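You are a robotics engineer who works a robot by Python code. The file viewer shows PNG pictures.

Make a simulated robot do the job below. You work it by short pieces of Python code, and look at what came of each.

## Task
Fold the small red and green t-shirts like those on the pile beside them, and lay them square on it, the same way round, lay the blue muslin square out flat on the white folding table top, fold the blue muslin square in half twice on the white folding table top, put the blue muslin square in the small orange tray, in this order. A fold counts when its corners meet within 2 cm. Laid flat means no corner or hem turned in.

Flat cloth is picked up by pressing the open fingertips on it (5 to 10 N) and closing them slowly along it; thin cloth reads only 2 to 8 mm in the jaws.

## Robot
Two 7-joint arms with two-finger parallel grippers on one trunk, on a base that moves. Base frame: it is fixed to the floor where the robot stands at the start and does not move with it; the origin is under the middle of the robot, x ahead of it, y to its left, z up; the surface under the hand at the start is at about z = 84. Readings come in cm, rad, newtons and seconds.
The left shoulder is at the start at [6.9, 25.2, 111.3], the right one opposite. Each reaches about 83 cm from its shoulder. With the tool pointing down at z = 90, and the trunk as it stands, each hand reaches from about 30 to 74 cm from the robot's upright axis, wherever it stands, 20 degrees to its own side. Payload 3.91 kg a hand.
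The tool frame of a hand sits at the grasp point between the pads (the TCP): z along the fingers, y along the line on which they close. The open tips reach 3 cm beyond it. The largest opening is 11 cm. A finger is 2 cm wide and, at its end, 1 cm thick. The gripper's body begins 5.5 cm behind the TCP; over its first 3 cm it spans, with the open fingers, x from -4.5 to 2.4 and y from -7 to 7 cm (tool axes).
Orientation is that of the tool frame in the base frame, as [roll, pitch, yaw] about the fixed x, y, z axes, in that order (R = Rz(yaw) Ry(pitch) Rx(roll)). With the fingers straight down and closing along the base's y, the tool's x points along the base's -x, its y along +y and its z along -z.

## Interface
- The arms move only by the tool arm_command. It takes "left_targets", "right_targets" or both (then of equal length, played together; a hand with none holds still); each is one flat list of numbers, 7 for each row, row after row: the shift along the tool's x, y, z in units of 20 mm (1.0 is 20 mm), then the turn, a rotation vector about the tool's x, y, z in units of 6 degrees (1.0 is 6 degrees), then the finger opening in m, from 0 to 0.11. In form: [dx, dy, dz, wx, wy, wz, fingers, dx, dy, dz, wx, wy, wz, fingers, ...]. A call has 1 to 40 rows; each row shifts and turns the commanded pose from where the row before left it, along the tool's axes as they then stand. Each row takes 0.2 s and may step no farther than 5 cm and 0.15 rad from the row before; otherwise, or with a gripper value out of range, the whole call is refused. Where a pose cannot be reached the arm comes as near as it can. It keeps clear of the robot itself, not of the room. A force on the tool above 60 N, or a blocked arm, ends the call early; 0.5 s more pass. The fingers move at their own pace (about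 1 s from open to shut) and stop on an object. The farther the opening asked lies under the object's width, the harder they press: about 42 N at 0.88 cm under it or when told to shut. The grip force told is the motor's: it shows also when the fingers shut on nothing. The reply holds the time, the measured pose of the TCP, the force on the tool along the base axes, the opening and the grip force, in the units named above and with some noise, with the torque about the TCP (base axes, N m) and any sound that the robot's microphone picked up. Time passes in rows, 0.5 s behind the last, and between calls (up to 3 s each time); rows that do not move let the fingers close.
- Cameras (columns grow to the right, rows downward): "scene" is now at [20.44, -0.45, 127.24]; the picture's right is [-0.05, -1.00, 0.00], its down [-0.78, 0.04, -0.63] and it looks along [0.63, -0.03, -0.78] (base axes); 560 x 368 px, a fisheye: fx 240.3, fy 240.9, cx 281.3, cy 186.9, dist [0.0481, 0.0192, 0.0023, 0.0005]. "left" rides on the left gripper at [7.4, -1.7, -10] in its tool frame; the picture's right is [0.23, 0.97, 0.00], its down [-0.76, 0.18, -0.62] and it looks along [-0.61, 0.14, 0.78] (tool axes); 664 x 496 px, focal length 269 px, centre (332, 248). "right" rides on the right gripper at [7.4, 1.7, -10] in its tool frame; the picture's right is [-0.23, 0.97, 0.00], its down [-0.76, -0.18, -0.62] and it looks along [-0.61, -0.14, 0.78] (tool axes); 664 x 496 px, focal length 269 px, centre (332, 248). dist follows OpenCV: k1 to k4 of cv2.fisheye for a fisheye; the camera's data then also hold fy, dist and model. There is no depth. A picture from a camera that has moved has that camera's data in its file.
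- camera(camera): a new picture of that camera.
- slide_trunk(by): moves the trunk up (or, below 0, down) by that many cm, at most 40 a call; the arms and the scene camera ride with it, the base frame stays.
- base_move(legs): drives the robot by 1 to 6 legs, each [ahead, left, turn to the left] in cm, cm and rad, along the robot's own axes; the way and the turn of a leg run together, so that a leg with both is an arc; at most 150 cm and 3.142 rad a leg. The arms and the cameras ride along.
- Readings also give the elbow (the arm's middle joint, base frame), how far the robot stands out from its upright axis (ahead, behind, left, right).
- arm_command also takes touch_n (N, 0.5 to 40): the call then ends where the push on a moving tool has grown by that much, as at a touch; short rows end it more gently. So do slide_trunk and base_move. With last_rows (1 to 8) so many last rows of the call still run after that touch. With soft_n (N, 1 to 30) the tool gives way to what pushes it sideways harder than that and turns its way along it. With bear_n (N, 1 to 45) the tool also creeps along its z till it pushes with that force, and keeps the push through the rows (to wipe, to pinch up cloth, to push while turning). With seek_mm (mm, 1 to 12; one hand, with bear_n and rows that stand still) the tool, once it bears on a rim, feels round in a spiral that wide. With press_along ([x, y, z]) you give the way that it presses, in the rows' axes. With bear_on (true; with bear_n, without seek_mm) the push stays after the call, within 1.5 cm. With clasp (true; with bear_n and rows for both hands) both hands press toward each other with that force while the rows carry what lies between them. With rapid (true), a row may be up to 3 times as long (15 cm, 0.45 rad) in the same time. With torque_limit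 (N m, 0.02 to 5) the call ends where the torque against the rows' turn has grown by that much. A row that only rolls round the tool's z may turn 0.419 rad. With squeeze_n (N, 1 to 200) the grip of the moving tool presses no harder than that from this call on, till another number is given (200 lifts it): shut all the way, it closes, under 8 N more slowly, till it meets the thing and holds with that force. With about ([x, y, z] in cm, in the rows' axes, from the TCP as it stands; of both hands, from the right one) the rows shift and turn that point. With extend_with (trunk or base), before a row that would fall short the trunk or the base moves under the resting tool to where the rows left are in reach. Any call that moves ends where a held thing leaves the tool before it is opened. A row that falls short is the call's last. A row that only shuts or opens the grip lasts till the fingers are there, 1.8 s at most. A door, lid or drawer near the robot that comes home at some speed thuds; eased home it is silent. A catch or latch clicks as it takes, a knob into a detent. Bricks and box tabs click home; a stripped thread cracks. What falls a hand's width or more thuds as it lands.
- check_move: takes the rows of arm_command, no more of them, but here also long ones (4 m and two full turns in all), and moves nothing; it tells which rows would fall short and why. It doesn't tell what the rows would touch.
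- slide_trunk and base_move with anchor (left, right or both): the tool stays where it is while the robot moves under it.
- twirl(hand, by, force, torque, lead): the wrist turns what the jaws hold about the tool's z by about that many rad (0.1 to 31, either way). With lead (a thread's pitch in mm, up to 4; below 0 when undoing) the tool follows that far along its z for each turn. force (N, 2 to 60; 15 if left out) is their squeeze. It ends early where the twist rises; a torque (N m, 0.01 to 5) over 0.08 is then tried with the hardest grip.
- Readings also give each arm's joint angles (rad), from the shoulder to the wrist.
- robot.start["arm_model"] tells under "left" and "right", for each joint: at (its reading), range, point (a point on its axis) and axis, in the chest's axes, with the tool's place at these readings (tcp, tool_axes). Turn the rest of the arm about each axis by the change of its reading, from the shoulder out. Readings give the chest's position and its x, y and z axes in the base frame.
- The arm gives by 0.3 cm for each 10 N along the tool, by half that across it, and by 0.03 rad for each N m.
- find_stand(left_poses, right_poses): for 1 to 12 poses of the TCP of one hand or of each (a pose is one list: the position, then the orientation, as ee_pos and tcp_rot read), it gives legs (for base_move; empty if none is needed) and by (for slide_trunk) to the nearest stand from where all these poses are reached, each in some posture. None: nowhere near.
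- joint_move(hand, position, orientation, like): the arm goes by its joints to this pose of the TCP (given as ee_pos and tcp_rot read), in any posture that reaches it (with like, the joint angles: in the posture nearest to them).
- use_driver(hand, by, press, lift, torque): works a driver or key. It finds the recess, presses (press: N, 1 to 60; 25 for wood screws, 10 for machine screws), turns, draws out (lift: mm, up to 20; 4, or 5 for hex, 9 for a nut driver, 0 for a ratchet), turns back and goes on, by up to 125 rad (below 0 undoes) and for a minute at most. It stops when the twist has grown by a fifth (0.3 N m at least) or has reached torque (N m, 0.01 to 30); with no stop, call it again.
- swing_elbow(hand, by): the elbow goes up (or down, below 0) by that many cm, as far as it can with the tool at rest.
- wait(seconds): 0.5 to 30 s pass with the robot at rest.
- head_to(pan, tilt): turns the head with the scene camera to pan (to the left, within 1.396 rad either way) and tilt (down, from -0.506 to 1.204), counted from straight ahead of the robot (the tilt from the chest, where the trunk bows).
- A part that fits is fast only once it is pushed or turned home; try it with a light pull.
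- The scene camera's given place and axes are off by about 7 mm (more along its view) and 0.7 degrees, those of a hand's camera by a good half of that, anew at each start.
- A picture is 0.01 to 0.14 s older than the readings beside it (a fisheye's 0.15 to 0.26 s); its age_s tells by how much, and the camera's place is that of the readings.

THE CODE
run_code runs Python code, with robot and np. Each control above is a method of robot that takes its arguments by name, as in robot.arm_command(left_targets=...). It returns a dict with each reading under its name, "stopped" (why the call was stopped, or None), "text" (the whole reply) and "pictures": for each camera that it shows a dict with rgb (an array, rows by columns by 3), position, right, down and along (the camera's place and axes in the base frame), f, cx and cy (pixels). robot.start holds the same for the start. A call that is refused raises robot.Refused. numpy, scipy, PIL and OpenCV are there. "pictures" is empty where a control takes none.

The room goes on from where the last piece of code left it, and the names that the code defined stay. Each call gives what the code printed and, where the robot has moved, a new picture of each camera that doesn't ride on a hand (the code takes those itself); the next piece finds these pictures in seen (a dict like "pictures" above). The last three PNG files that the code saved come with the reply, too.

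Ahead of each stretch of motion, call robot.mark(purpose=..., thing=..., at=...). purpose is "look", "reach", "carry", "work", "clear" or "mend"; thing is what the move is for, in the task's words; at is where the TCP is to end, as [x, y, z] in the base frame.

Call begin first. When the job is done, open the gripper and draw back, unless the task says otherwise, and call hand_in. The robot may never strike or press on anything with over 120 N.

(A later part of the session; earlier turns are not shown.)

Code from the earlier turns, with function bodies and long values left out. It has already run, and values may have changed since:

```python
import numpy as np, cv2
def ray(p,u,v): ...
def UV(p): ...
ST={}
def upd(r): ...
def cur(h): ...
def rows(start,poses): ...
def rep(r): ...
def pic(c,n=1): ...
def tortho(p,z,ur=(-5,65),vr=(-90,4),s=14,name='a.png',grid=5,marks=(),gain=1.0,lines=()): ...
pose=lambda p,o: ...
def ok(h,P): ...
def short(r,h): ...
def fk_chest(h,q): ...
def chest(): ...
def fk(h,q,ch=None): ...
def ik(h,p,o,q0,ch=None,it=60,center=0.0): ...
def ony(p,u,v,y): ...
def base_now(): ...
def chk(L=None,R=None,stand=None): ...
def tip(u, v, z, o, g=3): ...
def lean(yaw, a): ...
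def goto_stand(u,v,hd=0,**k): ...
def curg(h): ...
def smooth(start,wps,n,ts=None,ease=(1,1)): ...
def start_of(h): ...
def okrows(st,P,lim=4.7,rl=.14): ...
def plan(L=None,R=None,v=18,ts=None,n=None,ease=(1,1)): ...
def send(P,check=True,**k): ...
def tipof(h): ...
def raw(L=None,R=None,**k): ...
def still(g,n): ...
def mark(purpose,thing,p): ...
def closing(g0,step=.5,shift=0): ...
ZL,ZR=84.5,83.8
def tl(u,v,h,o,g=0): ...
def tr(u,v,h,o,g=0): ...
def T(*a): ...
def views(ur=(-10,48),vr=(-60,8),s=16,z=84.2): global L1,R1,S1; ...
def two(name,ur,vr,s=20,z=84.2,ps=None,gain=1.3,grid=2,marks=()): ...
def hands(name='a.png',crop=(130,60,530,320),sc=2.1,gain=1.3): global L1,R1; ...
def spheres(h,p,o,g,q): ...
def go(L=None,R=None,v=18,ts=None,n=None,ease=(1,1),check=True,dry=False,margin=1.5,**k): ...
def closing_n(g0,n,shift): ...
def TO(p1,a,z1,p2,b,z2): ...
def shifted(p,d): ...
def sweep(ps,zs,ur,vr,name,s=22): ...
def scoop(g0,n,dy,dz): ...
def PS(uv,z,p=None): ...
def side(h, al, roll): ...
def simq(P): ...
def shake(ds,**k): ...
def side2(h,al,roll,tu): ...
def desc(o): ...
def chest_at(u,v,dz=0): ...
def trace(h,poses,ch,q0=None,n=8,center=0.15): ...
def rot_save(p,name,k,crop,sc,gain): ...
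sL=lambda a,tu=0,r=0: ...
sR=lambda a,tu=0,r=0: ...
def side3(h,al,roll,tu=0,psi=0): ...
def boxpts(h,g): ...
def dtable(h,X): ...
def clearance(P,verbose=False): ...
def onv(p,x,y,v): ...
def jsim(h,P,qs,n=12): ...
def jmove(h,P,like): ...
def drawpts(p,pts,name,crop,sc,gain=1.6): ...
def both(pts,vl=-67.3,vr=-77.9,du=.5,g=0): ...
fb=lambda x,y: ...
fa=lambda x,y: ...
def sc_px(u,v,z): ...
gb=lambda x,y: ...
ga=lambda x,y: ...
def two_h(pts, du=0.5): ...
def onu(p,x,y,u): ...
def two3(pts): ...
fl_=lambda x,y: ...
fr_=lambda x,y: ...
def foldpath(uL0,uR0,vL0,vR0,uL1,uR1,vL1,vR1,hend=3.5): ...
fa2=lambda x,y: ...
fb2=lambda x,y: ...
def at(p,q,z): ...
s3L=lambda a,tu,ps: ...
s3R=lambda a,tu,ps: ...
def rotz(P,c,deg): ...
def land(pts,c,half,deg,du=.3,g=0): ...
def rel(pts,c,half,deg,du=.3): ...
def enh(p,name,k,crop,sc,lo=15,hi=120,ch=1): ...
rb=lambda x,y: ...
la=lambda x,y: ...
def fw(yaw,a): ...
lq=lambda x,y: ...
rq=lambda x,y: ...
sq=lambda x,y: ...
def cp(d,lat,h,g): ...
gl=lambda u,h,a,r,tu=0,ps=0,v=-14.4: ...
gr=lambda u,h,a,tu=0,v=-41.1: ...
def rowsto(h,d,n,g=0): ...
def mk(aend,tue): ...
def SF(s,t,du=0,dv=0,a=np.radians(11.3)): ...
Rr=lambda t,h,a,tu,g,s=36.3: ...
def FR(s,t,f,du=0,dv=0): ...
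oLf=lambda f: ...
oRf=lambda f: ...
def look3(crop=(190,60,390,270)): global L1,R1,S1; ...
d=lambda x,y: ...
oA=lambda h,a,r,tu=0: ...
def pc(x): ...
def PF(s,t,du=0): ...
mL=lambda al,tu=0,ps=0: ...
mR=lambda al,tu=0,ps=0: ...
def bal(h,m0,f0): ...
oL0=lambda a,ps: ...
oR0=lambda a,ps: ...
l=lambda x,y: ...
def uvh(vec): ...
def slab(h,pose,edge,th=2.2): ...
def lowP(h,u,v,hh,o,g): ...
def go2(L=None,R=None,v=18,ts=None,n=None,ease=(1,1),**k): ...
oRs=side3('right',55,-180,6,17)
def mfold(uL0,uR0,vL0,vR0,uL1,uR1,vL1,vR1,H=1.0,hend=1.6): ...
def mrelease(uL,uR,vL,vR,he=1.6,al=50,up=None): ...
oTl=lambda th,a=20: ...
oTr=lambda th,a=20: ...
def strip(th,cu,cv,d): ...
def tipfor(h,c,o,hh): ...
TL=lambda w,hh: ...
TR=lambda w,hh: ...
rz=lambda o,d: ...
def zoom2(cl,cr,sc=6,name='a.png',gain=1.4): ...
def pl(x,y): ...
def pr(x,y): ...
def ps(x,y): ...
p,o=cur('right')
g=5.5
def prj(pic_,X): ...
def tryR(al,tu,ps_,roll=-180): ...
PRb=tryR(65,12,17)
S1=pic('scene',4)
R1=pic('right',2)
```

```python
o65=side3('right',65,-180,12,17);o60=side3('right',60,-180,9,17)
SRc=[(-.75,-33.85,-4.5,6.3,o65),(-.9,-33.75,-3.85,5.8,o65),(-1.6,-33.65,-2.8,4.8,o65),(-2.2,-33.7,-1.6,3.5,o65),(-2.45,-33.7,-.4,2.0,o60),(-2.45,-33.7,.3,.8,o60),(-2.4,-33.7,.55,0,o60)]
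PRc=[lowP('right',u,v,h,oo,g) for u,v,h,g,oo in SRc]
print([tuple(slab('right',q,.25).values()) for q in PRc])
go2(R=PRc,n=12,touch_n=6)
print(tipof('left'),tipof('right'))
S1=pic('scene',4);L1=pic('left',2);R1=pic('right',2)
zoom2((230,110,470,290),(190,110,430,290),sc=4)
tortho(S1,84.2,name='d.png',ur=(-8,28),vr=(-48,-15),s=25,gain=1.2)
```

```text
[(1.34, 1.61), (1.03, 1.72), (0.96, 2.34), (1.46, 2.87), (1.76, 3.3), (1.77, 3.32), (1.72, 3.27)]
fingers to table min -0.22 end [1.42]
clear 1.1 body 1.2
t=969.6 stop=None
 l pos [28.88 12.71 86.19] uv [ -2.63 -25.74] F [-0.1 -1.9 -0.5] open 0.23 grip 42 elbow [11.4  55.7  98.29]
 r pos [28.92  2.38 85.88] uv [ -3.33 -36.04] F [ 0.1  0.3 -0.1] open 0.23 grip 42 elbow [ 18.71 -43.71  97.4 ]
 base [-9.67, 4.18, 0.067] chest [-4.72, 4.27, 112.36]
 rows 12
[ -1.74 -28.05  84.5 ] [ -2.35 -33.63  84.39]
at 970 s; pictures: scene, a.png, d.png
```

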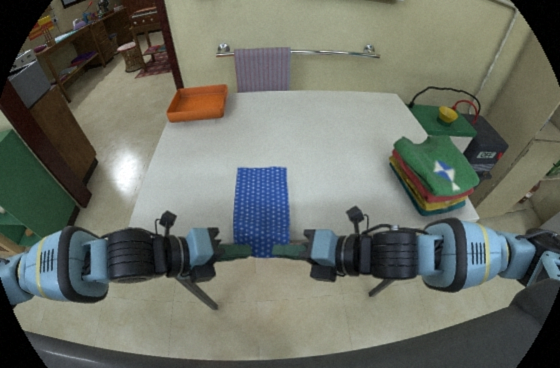

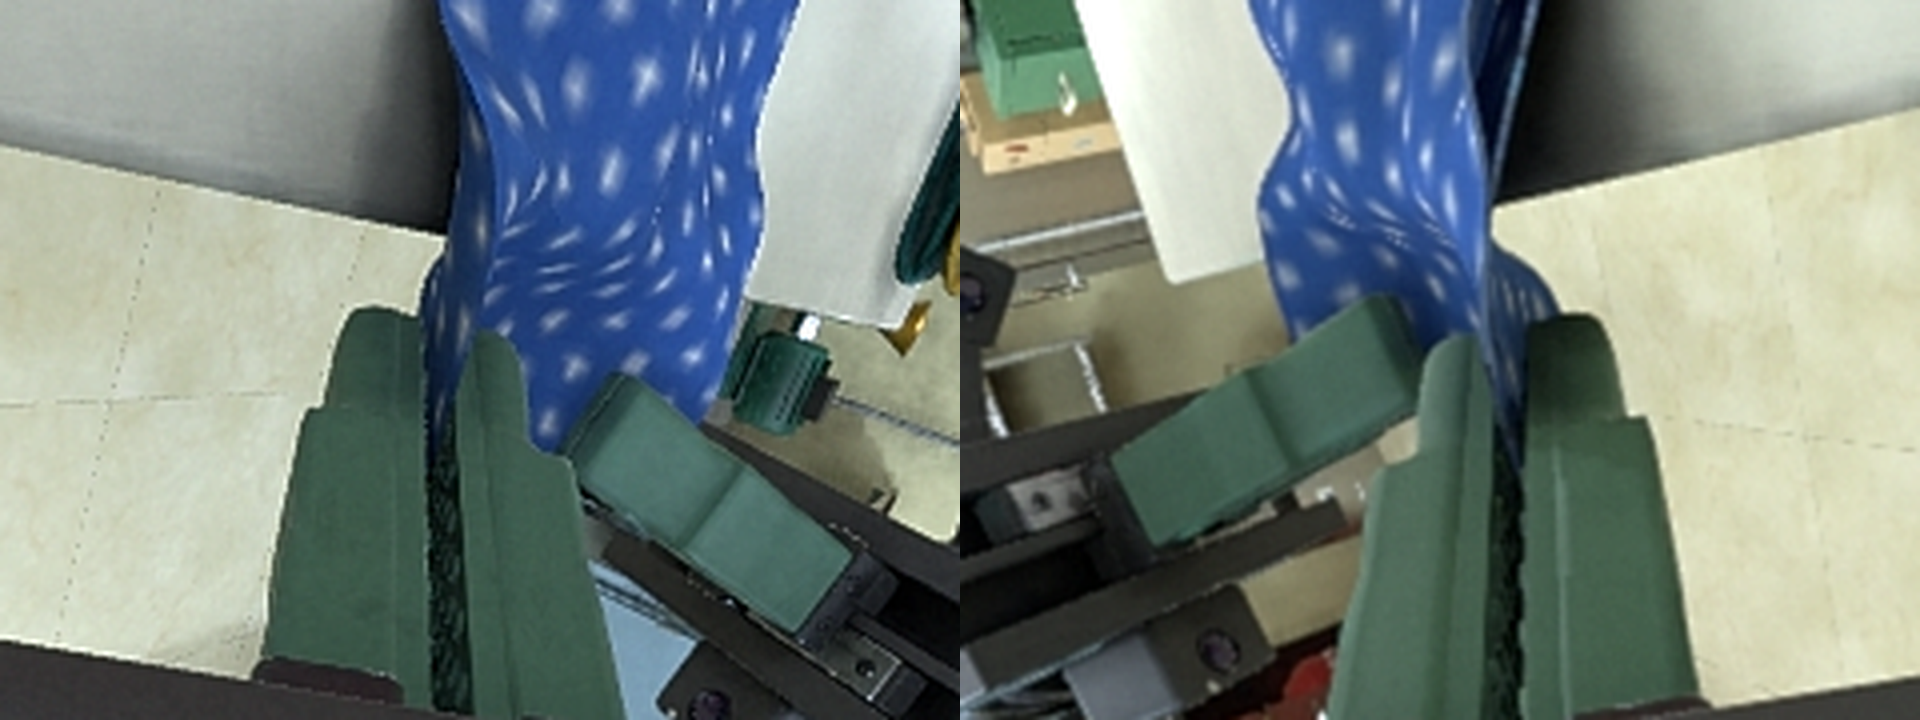

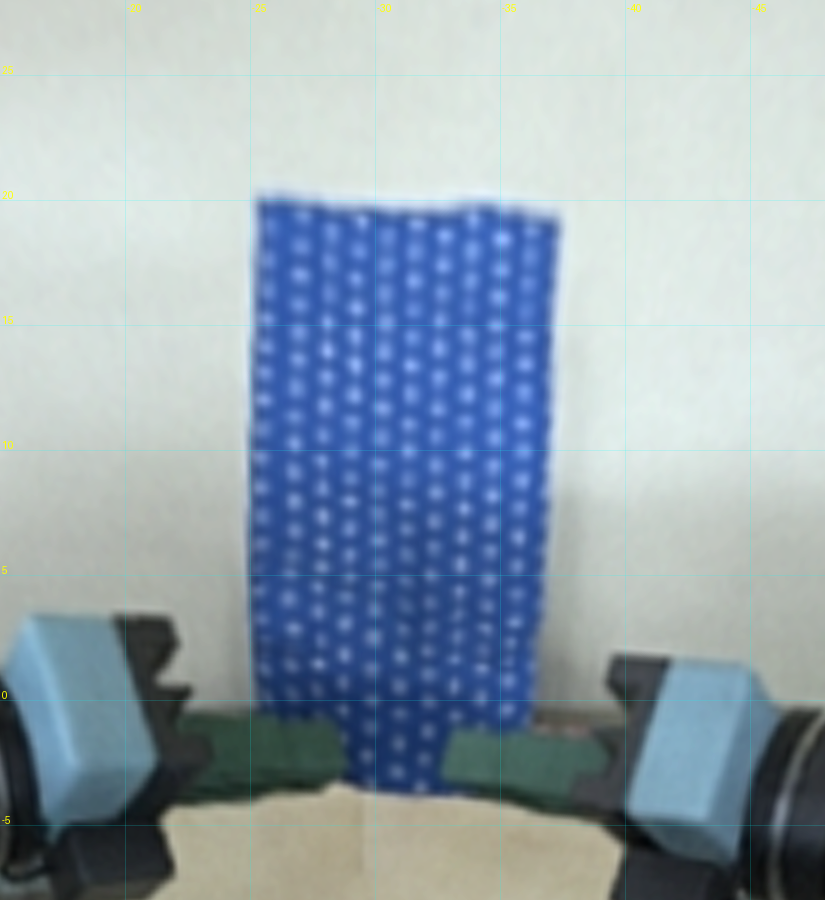

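```python
def intool(h,pc,px,ax,val):
    p,o=cur(h);d=o.inv().apply(ray(pc,*px));c=o.inv().apply(np.asarray(pc['position'])-p);t=(val-c[ax])/d[ax];return np.round(c+d*t,2)
print('L',[intool('left',L1,pl(*q),0,1.0) for q in[(440,455),(440,420),(420,318),(475,335)]])
print('R',[intool('right',R1,pr(*q),0,1.0) for q in[(1515,465),(1505,440),(1530,322),(1478,340)]])
S1=pic('scene',6);rot_save(S1,'b.png',0,(220,155,305,185),14,1.2)
rot_save(S1,'a.png',0,(215,225,320,270),12,1.6)
for h in('left','right'):
    p,o=cur(h);print(desc(o))
```

```text
L [array([ 1.  ,  0.13, -0.58]), array([1.  , 0.15, 0.14]), array([ 1.  , -0.07,  2.57]), array([1.  , 0.66, 2.44])]
R [array([ 1.  ,  0.26, -0.05]), array([1.  , 0.14, 0.5 ]), array([1.  , 0.44, 3.34]), array([ 1.  , -0.27,  3.14])]
x[0.95 0.29 0.1 ] y[ 0.08 -0.57  0.82] z[ 0.3  -0.77 -0.56]
x[ 0.95 -0.29  0.15] y[-0.02 -0.52 -0.85] z[ 0.33  0.81 -0.5 ]
at 970 s; pictures: b.png, a.png
```

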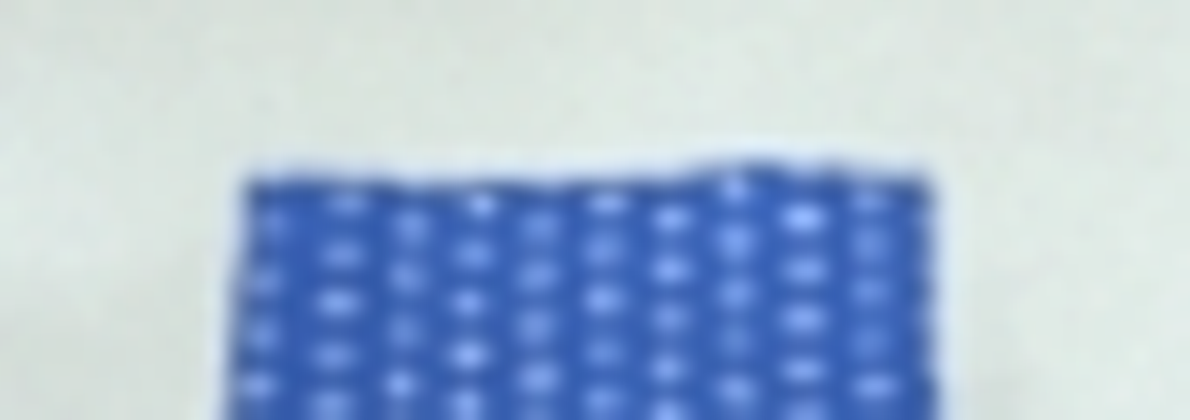

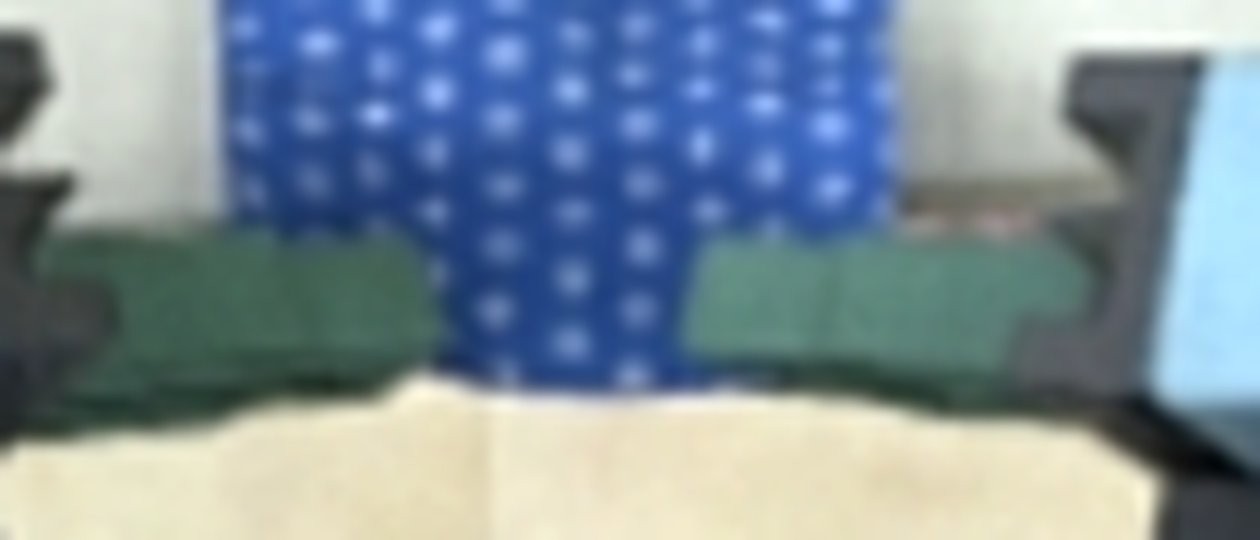

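```python
def mfold2(uL0,uR0,vL0,vR0,uL1,uR1,vL1,vR1):
    base=[(0,2.2,59,-176,6,14),(.04,4.6,66,-158,4,10),(.16,7.5,72,-132,1,6),(.38,9.4,76,-100,0,2),(.62,9.2,74,-72,0,-2),(.83,6.8,66,-42,0,-5),(.955,4.2,58,-16,0,-7)]
    L=[];R=[]
    for i,(f,h,a,r,tu,ps_) in enumerate(base):
        g=min(1,(i+.3)/5)
        L.append(tl(uL0+f*(uL1-uL0),vL0+g*(vL1-vL0),h,side3('left',a,r,tu,ps_),0));R.append(tr(uR0+f*(uR1-uR0),vR0+g*(vR1-vR0),h,side3('right',a,r,tu,ps_),0))
    return L,R
FL,FR=mfold2(-1.7,-2.3,-28.1,-33.55,20.0,18.7,-28.7,-33.9)
go(L=FL,R=FR,v=12,dry=True,margin=.2)
P=plan(FL,FR,12,None,None,(1,1))
for i in range(0,len(P['left']),2):
    a=[np.asarray(P[h][i][0])+3*P[h][i][1].apply([0,0,1.]) for h in('left','right')]
    print(i,np.round(UV(a[0]),1),round(a[0][2]-ZL,1),np.round(UV(a[1]),1),round(a[1][2]-ZR,1))
print(desc(FL[-1][1]),desc(FR[-1][1]))
```

```text
fingers to table min 1.27 end [3.25 3.25]
clear min 3.8 at row 24/24, end 3.8; body over table 1.6
  every row is in reach
0 [ -1.7 -28.1] 1.2 [ -2.3 -33.6] 1.4
2 [ -1.4 -28.2] 3.6 [ -2.  -33.6] 3.5
4 [ -0.5 -28.3] 5.2 [ -1.1 -33.6] 5.2
6 [  1.  -28.3] 6.8 [  0.2 -33.7] 6.8
8 [  2.8 -28.4] 8.1 [  2.  -33.7] 8.1
10 [  5.  -28.5] 9.1 [  4.2 -33.8] 9.1
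12 [  7.7 -28.5] 9.4 [  6.7 -33.8] 9.4
14 [ 10.7 -28.6] 9.2 [  9.7 -33.8] 9.2
16 [ 13.4 -28.6] 8.7 [ 12.3 -33.9] 8.7
18 [ 15.7 -28.7] 7.3 [ 14.5 -33.9] 7.3
20 [ 17.5 -28.7] 5.8 [ 16.3 -33.9] 5.8
22 [ 18.8 -28.7] 4.5 [ 17.5 -33.9] 4.5
x[-0.94  0.26 -0.23] y[ 0.34  0.47 -0.82] z[-0.1  -0.84 -0.53] x[-0.94 -0.26 -0.23] y[-0.34  0.47  0.82] z[-0.1   0.84 -0.53]
at 970 s; pictures: scene
```

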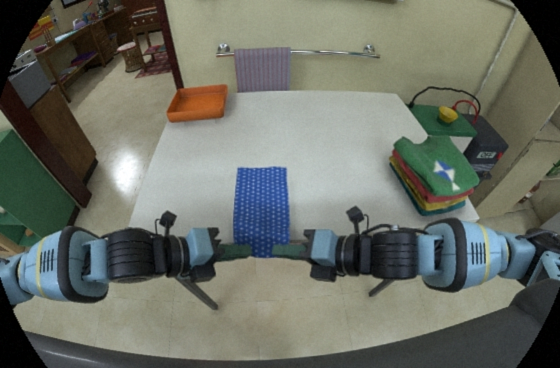

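```python
def pileclear(P,h='right',box=((1.5,23.5),(-84,-64),(0,10.5))):
    q=np.array(ST[h+'_joint angles']);out=[]
    for p,o,g in P[h]:
        q=ik(h,np.asarray(p),o,q,it=12)[0];S=spheres(h,np.asarray(p),o,g,q)
        X=np.array([np.r_[UV(s[:3]),s[2]-83.7] for s in S]);lo=np.array([b[0] for b in box]);hi=np.array([b[1] for b in box])
        d=np.linalg.norm(np.maximum(0,np.maximum(lo-X,X-hi)),axis=1)-S[:,3];i=d.argmin();out.append((round(d[i],1),np.round(X[i],0).tolist(),S[i,3]))
    return out
for r in pileclear(P)[::2]: print(r)
print(UV(ST['right_elbow']),ST['right_elbow'][2]-83.7)
```

```text
(np.float64(7.1), [-11.0, -61.0, 13.0], np.float64(6.3))
(np.float64(5.8), [-10.0, -62.0, 15.0], np.float64(6.3))
(np.float64(4.6), [-8.0, -63.0, 15.0], np.float64(6.3))
(np.float64(3.3), [-6.0, -63.0, 16.0], np.float64(6.3))
(np.float64(1.8), [-5.0, -63.0, 16.0], np.float64(6.3))
(np.float64(0.3), [-2.0, -63.0, 16.0], np.float64(6.3))
(np.float64(-0.7), [0.0, -63.0, 16.0], np.float64(6.3))
(np.float64(-0.4), [1.0, -65.0, 17.0], np.float64(6.6))
(np.float64(0.6), [4.0, -64.0, 18.0], np.float64(6.6))
(np.float64(1.3), [6.0, -63.0, 18.0], np.float64(6.6))
(np.float64(2.3), [8.0, -61.0, 19.0], np.float64(6.6))
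(np.float64(3.1), [10.0, -60.0, 19.0], np.float64(6.6))
[-16.78 -81.29] 13.700000000000003
at 970 s; pictures: none, as the robot has not moved
```

```python
def mfold2(uL0,uR0,vL0,vR0,uL1,uR1,vL1,vR1,A=(59,64,66,65,63,60,56)):
    base=[(0,2.2,-176,6,14),(.04,4.6,-158,4,10),(.16,7.5,-132,1,6),(.38,9.4,-100,0,2),(.62,9.2,-72,0,-2),(.83,6.8,-42,0,-5),(.955,4.2,-16,0,-7)]
    L=[];R=[]
    for i,((f,h,r,tu,ps_),a) in enumerate(zip(base,A)):
        g=min(1,(i+.3)/5)
        L.append(tl(uL0+f*(uL1-uL0),vL0+g*(vL1-vL0),h,side3('left',a,r,tu,ps_),0));R.append(tr(uR0+f*(uR1-uR0),vR0+g*(vR1-vR0),h,side3('right',a,r,tu,ps_),0))
    return L,R
FL,FR=mfold2(-1.7,-2.3,-28.1,-33.55,20.0,18.7,-28.7,-33.9)
P=plan(FL,FR,12,None,None,(1,1))
for r in pileclear(P)[::2]: print(r)
cl,low=clearance(P);print(np.round(cl,1),low)
S1=pic('scene',4);rot_save(S1,'b.png',0,(375,120,495,230),9,1.2)
```

```text
(np.float64(7.1), [-11.0, -61.0, 13.0], np.float64(6.3))
(np.float64(5.8), [-10.0, -62.0, 15.0], np.float64(6.3))
(np.float64(4.8), [-8.0, -63.0, 16.0], np.float64(6.3))
(np.float64(3.9), [-6.0, -63.0, 17.0], np.float64(6.3))
(np.float64(3.3), [-4.0, -63.0, 18.0], np.float64(6.3))
(np.float64(3.0), [-1.0, -62.0, 19.0], np.float64(6.3))
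(np.float64(2.8), [-0.0, -64.0, 20.0], np.float64(6.6))
(np.float64(3.0), [3.0, -63.0, 20.0], np.float64(6.6))
(np.float64(3.1), [5.0, -62.0, 20.0], np.float64(6.6))
(np.float64(2.9), [7.0, -61.0, 20.0], np.float64(6.6))
(np.float64(3.1), [9.0, -60.0, 19.0], np.float64(6.6))
(np.float64(3.2), [10.0, -59.0, 19.0], np.float64(6.6))
fingers to table min 1.27 end [3.27 3.27]
[3.8 3.9 4.  4.1 4.2 4.3 4.3 4.4 4.4 4.5 4.5 4.5 4.5 4.5 4.4 4.3 4.2 4.1 4.  3.9 3.8 3.7 3.7] 2.7776367661268018
at 970 s; pictures: b.png
```

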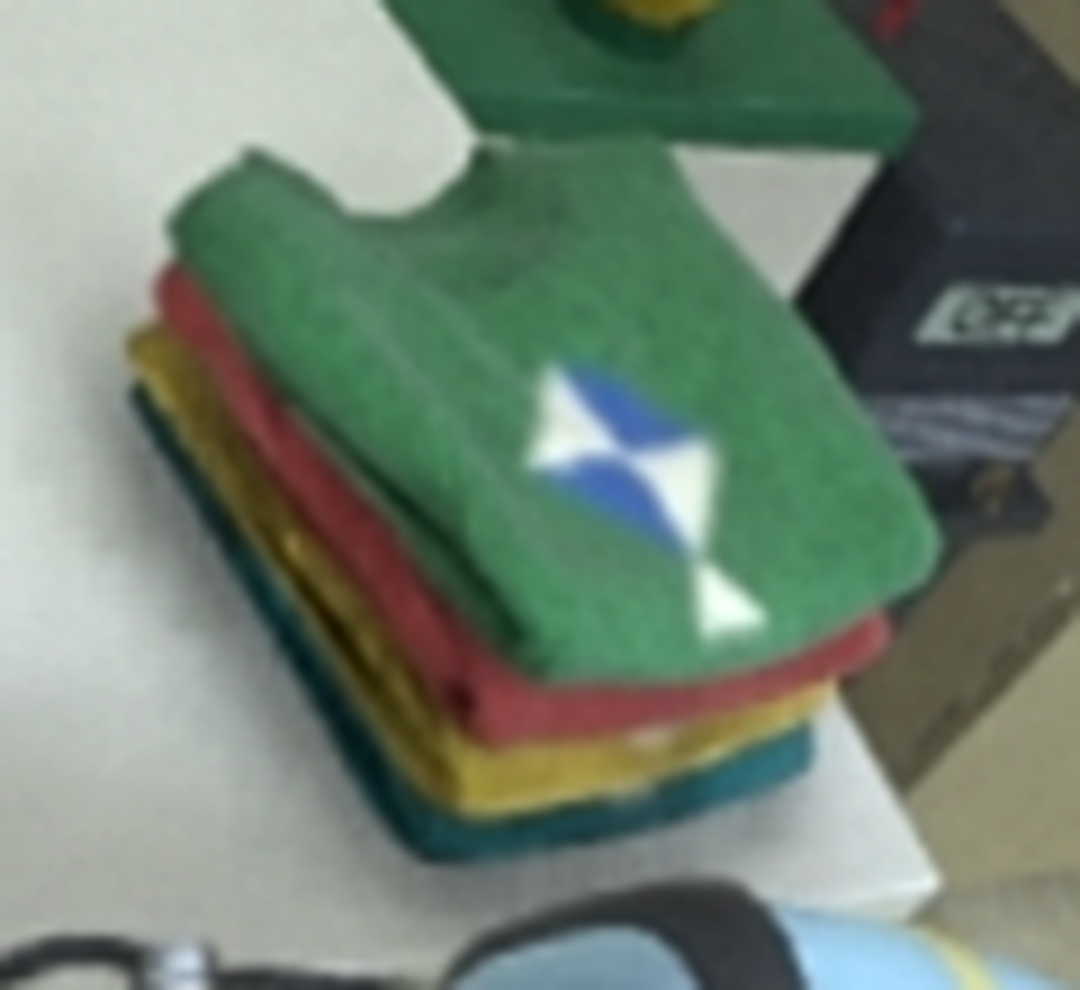

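```python
mark('work','fold blue muslin square second time',FL[-1])
go(L=FL[:3],R=FR[:3],v=12,margin=.2)
print(UV(ST['right_elbow']),ST['right_elbow'][2]-83.7)
P=plan(FL[3:],FR[3:],12,None,None,(1,1))
print([r[0] for r in pileclear(P)])
look3(crop=(190,110,390,310))
```

```text
fingers to table min 1.25 end [6.31 6.31]
clear min 3.8 at row 1/9, end 4.4; body over table 2.8
t=971.7 stop=None
 l pos [32.93 13.11 93.26] uv [  1.43 -25.63] F [ 0.4 -1.  -0.8] open 0.23 grip 42 elbow [ 13.01  56.1  101.51]
 r pos [32.99  2.16 92.52] uv [  0.72 -36.55] F [ 0.2 -0.6 -0.4] open 0.23 grip 42 elbow [ 21.31 -43.91 102.8 ]
 base [-9.67, 4.18, 0.067] chest [-4.71, 4.26, 112.32]
 rows 9
[-14.2  -81.68] 19.099999999999994
[np.float64(3.5), np.float64(3.4), np.float64(3.2), np.float64(3.0), np.float64(2.8), np.float64(2.7), np.float64(2.7), np.float64(2.8), np.float64(3.1), np.float64(3.1), np.float64(2.9), np.float64(2.8), np.float64(2.9), np.float64(3.0), np.float64(3.1), np.float64(3.1)]
at 972 s; pictures: scene, a.png, b.png
```

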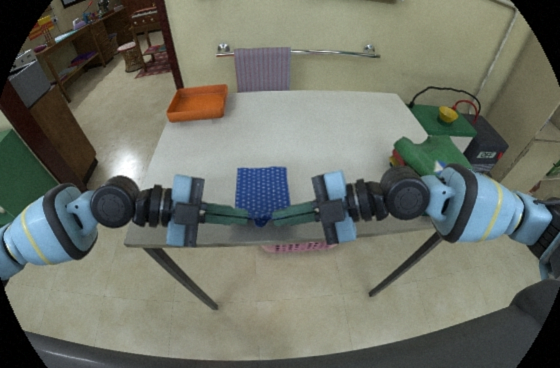

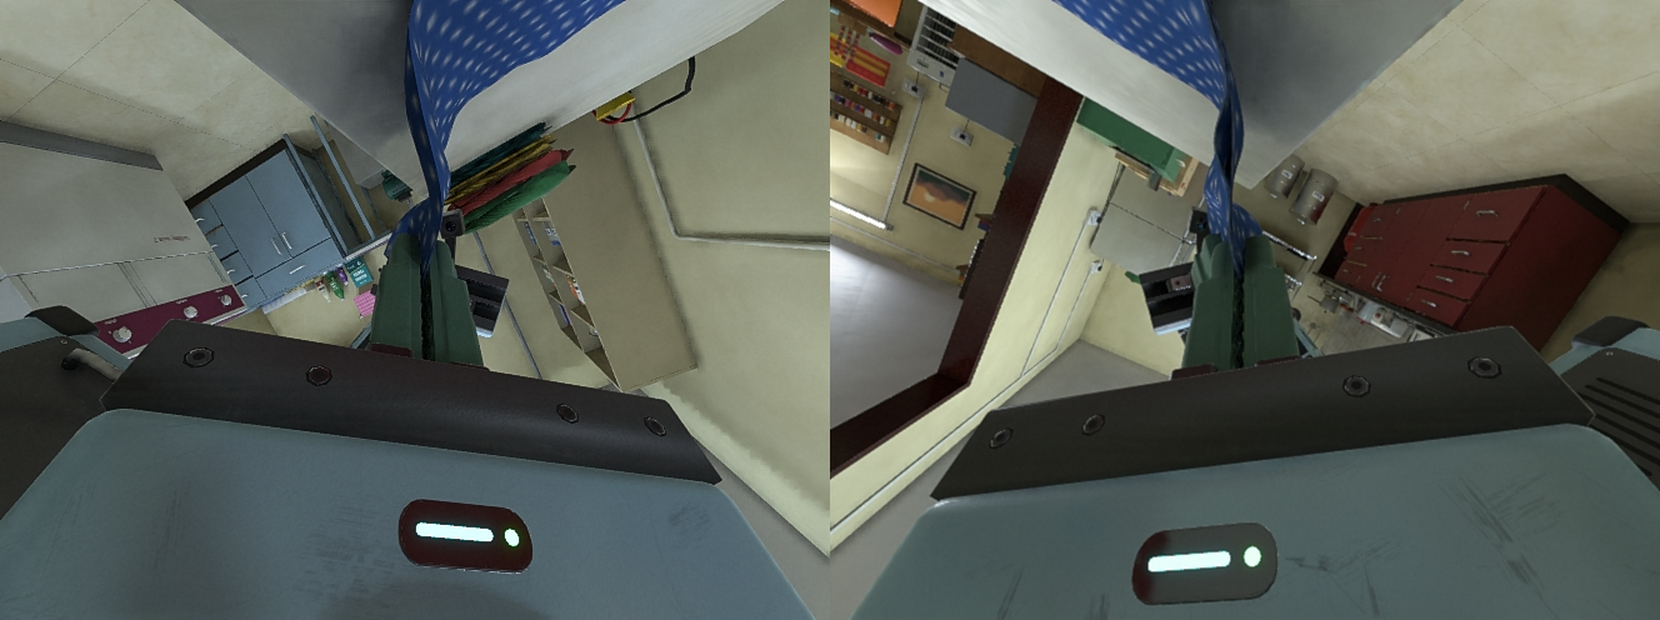

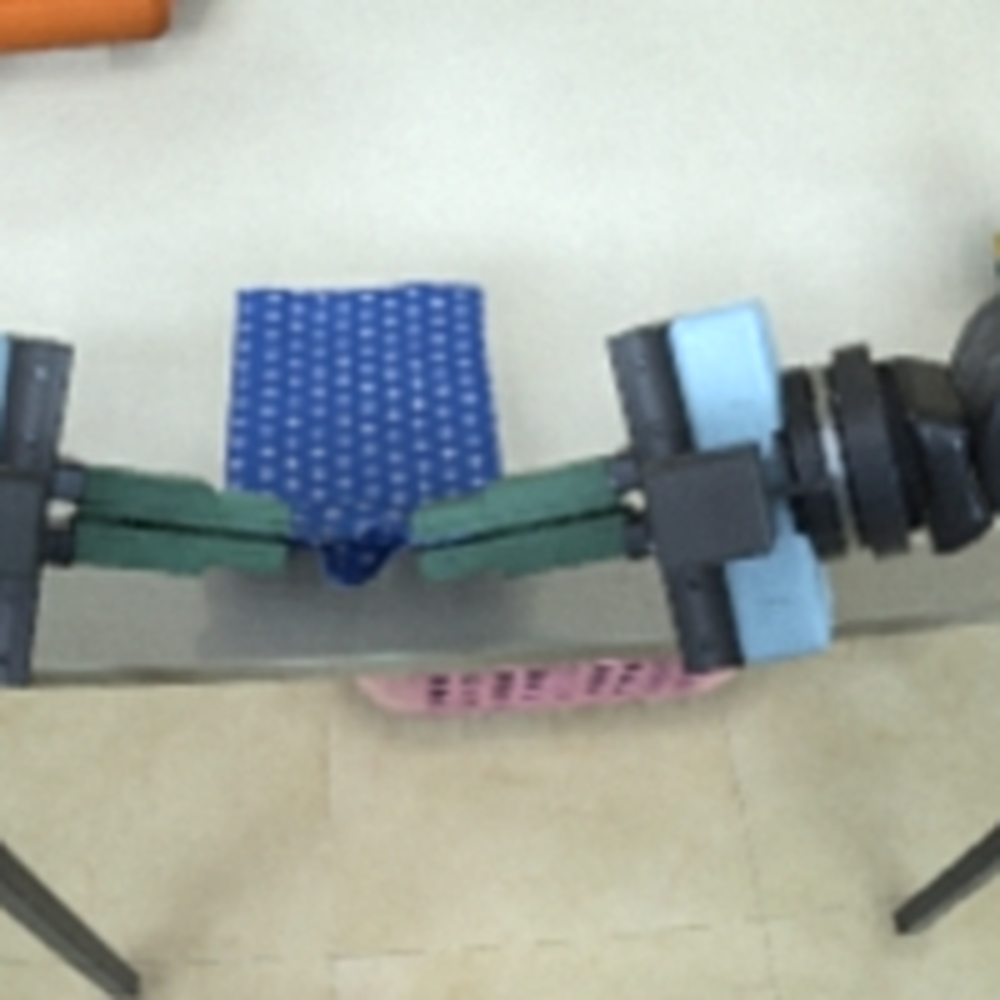

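```python
FL,FR=mfold2(-1.7,-2.3,-28.1,-33.55,20.0,18.7,-28.58,-34.02)
go(L=FL[3:],R=FR[3:],v=12,margin=.2)
print(UV(ST['right_elbow']),ST['right_elbow'][2]-83.7, tipof('left'),tipof('right'))
look3(crop=(200,115,330,215))
```

```text
fingers to table min 3.27 end [3.27 3.27]
clear min 3.9 at row 16/16, end 3.9; body over table 2.9
t=975.2 stop=None
 l pos [50.84 13.93 90.37] uv [ 19.36 -26.08] F [ 0.3 -0.8 -0.4] open 0.23 grip 42 elbow [ 24.7  44.2 105.3]
 r pos [50.31  3.52 89.6 ] uv [ 18.09 -36.43] F [ 0.2 -0.5  0.2] open 0.23 grip 42 elbow [ 29.99 -31.41 105.91]
 base [-9.67, 4.18, 0.067] chest [-4.72, 4.26, 112.36]
 rows 16
[ -4.66 -69.83] 22.209999999999994 [ 19.06 -28.55  88.69] [ 17.79 -33.95  87.93]
at 975 s; pictures: scene, a.png, b.png
```

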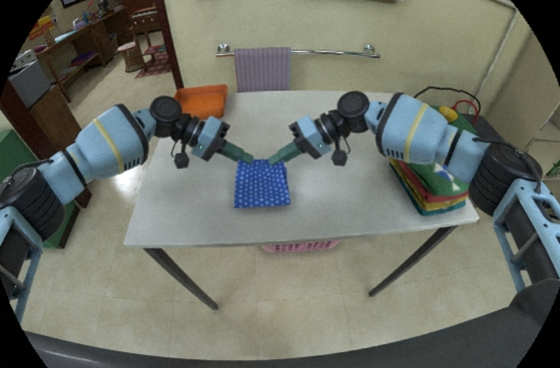

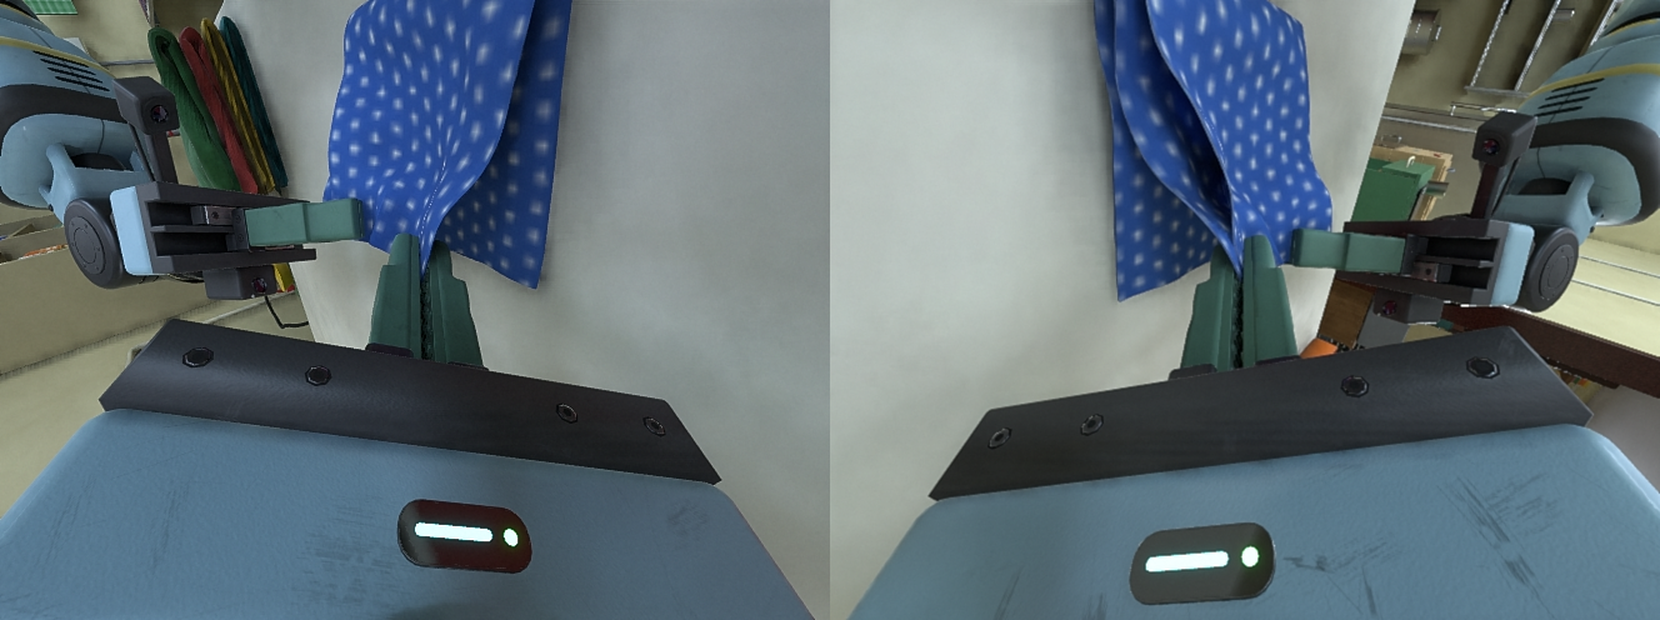

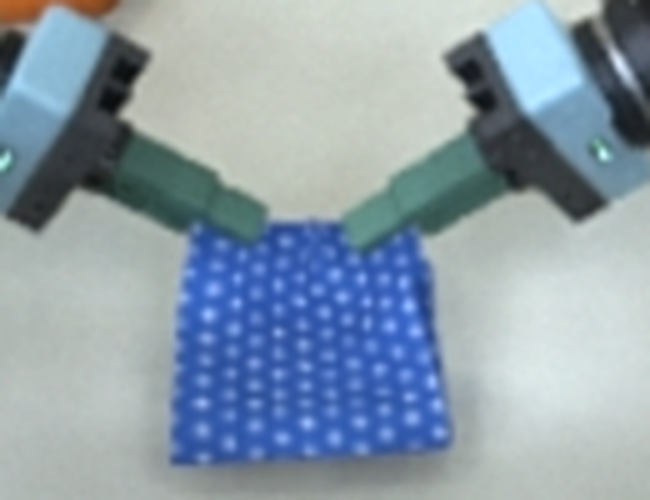

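```python
k=1.25
for z in(0.1,0.4):
    print('L corner',at(L1,(537/k,289/k),83.7+.7+z),'hem',at(L1,(450/k,248/k),84.4+z),'side',at(L1,(572/k,10/k),84.4+z))
    print('R corner',at(R1,((1119-830)/k,301/k),83.7+z),'hem',at(R1,((1205-830)/k,265/k),83.7+z),'side',at(R1,((1113-830)/k,130/k),83.7+z))
zoom2((270,120,460,250),(210,130,400,260),sc=5)
def pl(x,y): return (270+x/5,120+y/5)
def pr(x,y): return (210+(x-950)/5,130+y/5)
tortho(S1,85.2,name='d.png',ur=(0,30),vr=(-46,-16),s=30,gain=1.2)
```

```text
L corner [ 21.  -25.2] hem [ 20.8 -31.6] side [ 11.4 -25. ]
R corner [ 19.9 -37.2] hem [ 20.2 -31. ] side [ 13.  -36.8]
L corner [ 20.8 -25. ] hem [ 20.6 -31.2] side [ 11.4 -24.8]
R corner [ 19.7 -37.5] hem [ 20.  -31.4] side [ 12.9 -37. ]
at 975 s; pictures: a.png, d.png
```

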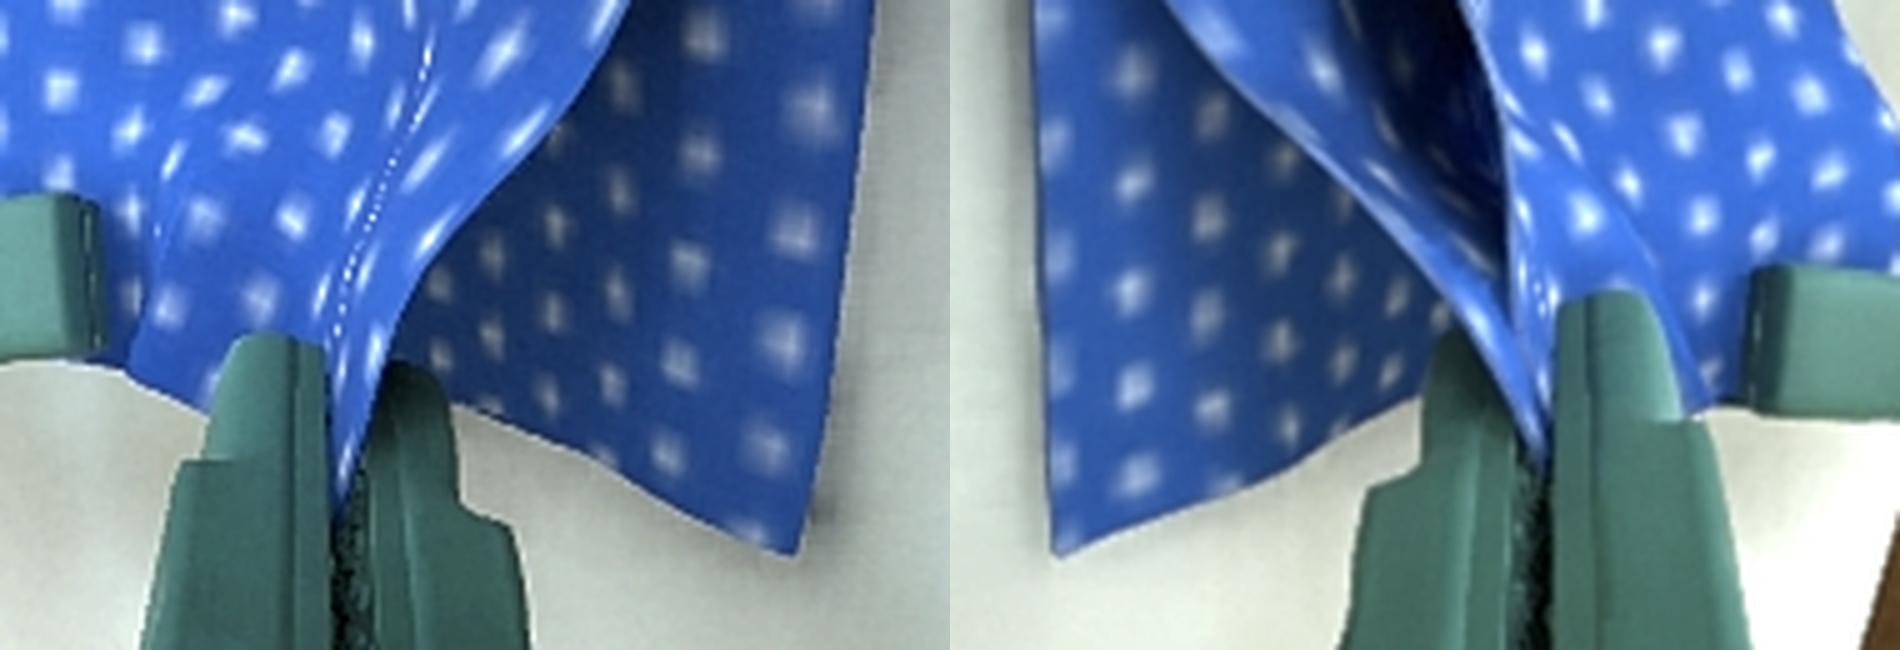

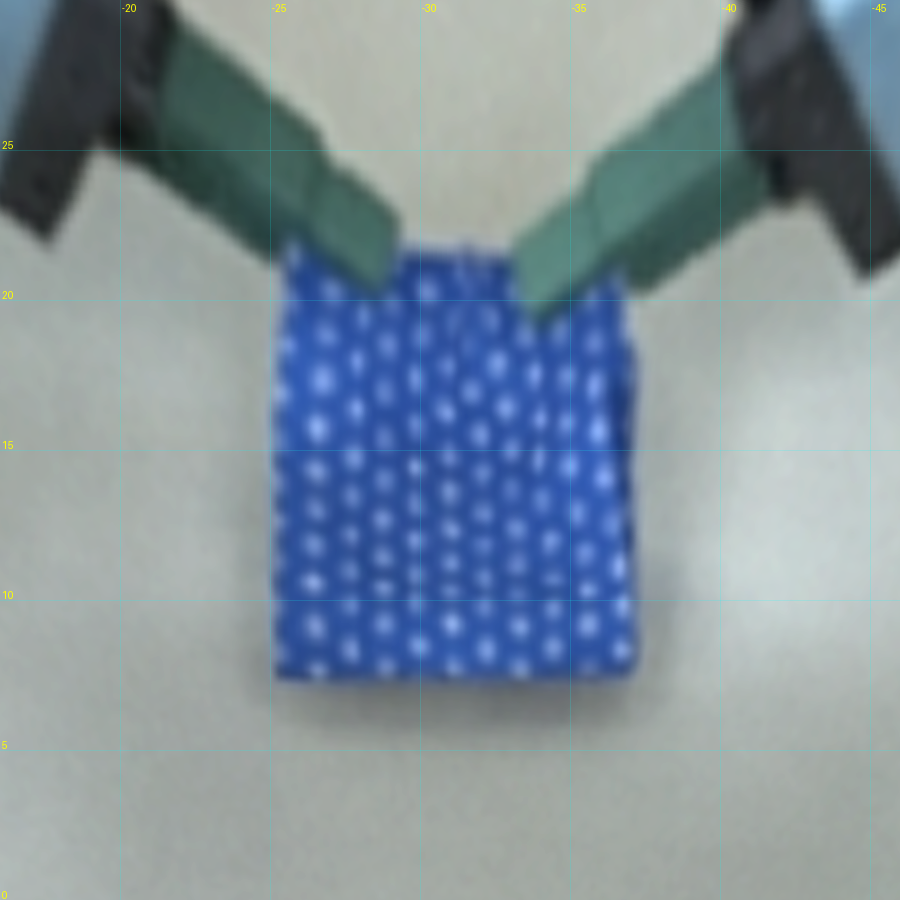

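```python
uL,uR,vL,vR=19.85,18.75,-28.5,-33.95;he=1.6;al=50
oL=lambda a,r=0:side3('left',a,r,0,-7);oR=lambda a,r=0:side3('right',a,r,0,-7)
mark('work','fold blue muslin square second time',tl(uL,vL,he,oL(al),0))
go(L=[tl(uL-.25,vL,2.9,oL(53,-7),0),tl(uL,vL,he,oL(al),0)],R=[tr(uR-.3,vR,2.9,oR(53,-7),0),tr(uR,vR,he,oR(al),0)],n=4,margin=.2)
print(tipof('left'),tipof('right'))
look3(crop=(200,115,330,215))
zoom2((250,90,480,270),(190,90,420,270),sc=4)
tortho(S1,85.0,name='d.png',ur=(0,30),vr=(-46,-16),s=30,gain=1.2)
```

```text
fingers to table min 0.93 end [0.93 0.93]
clear min 3.6 at row 4/4, end 3.6; body over table 1.8
t=976.7 stop=None
 l pos [51.64 13.84 88.06] uv [ 20.15 -26.23] F [ 0.2 -0.9 -0.3] open 0.23 grip 42 elbow [ 25.59  42.49 105.99]
 r pos [51.17  3.83 87.39] uv [ 18.97 -36.18] F [ 0.3 -0.3  0.1] open 0.23 grip 42 elbow [ 30.61 -29.51 106.41]
 base [-9.67, 4.18, 0.067] chest [-4.72, 4.28, 112.39]
 rows 4
[ 19.87 -28.51  86.13] [ 18.69 -33.9   85.46]
at 977 s; pictures: scene, b.png, a.png, d.png
```

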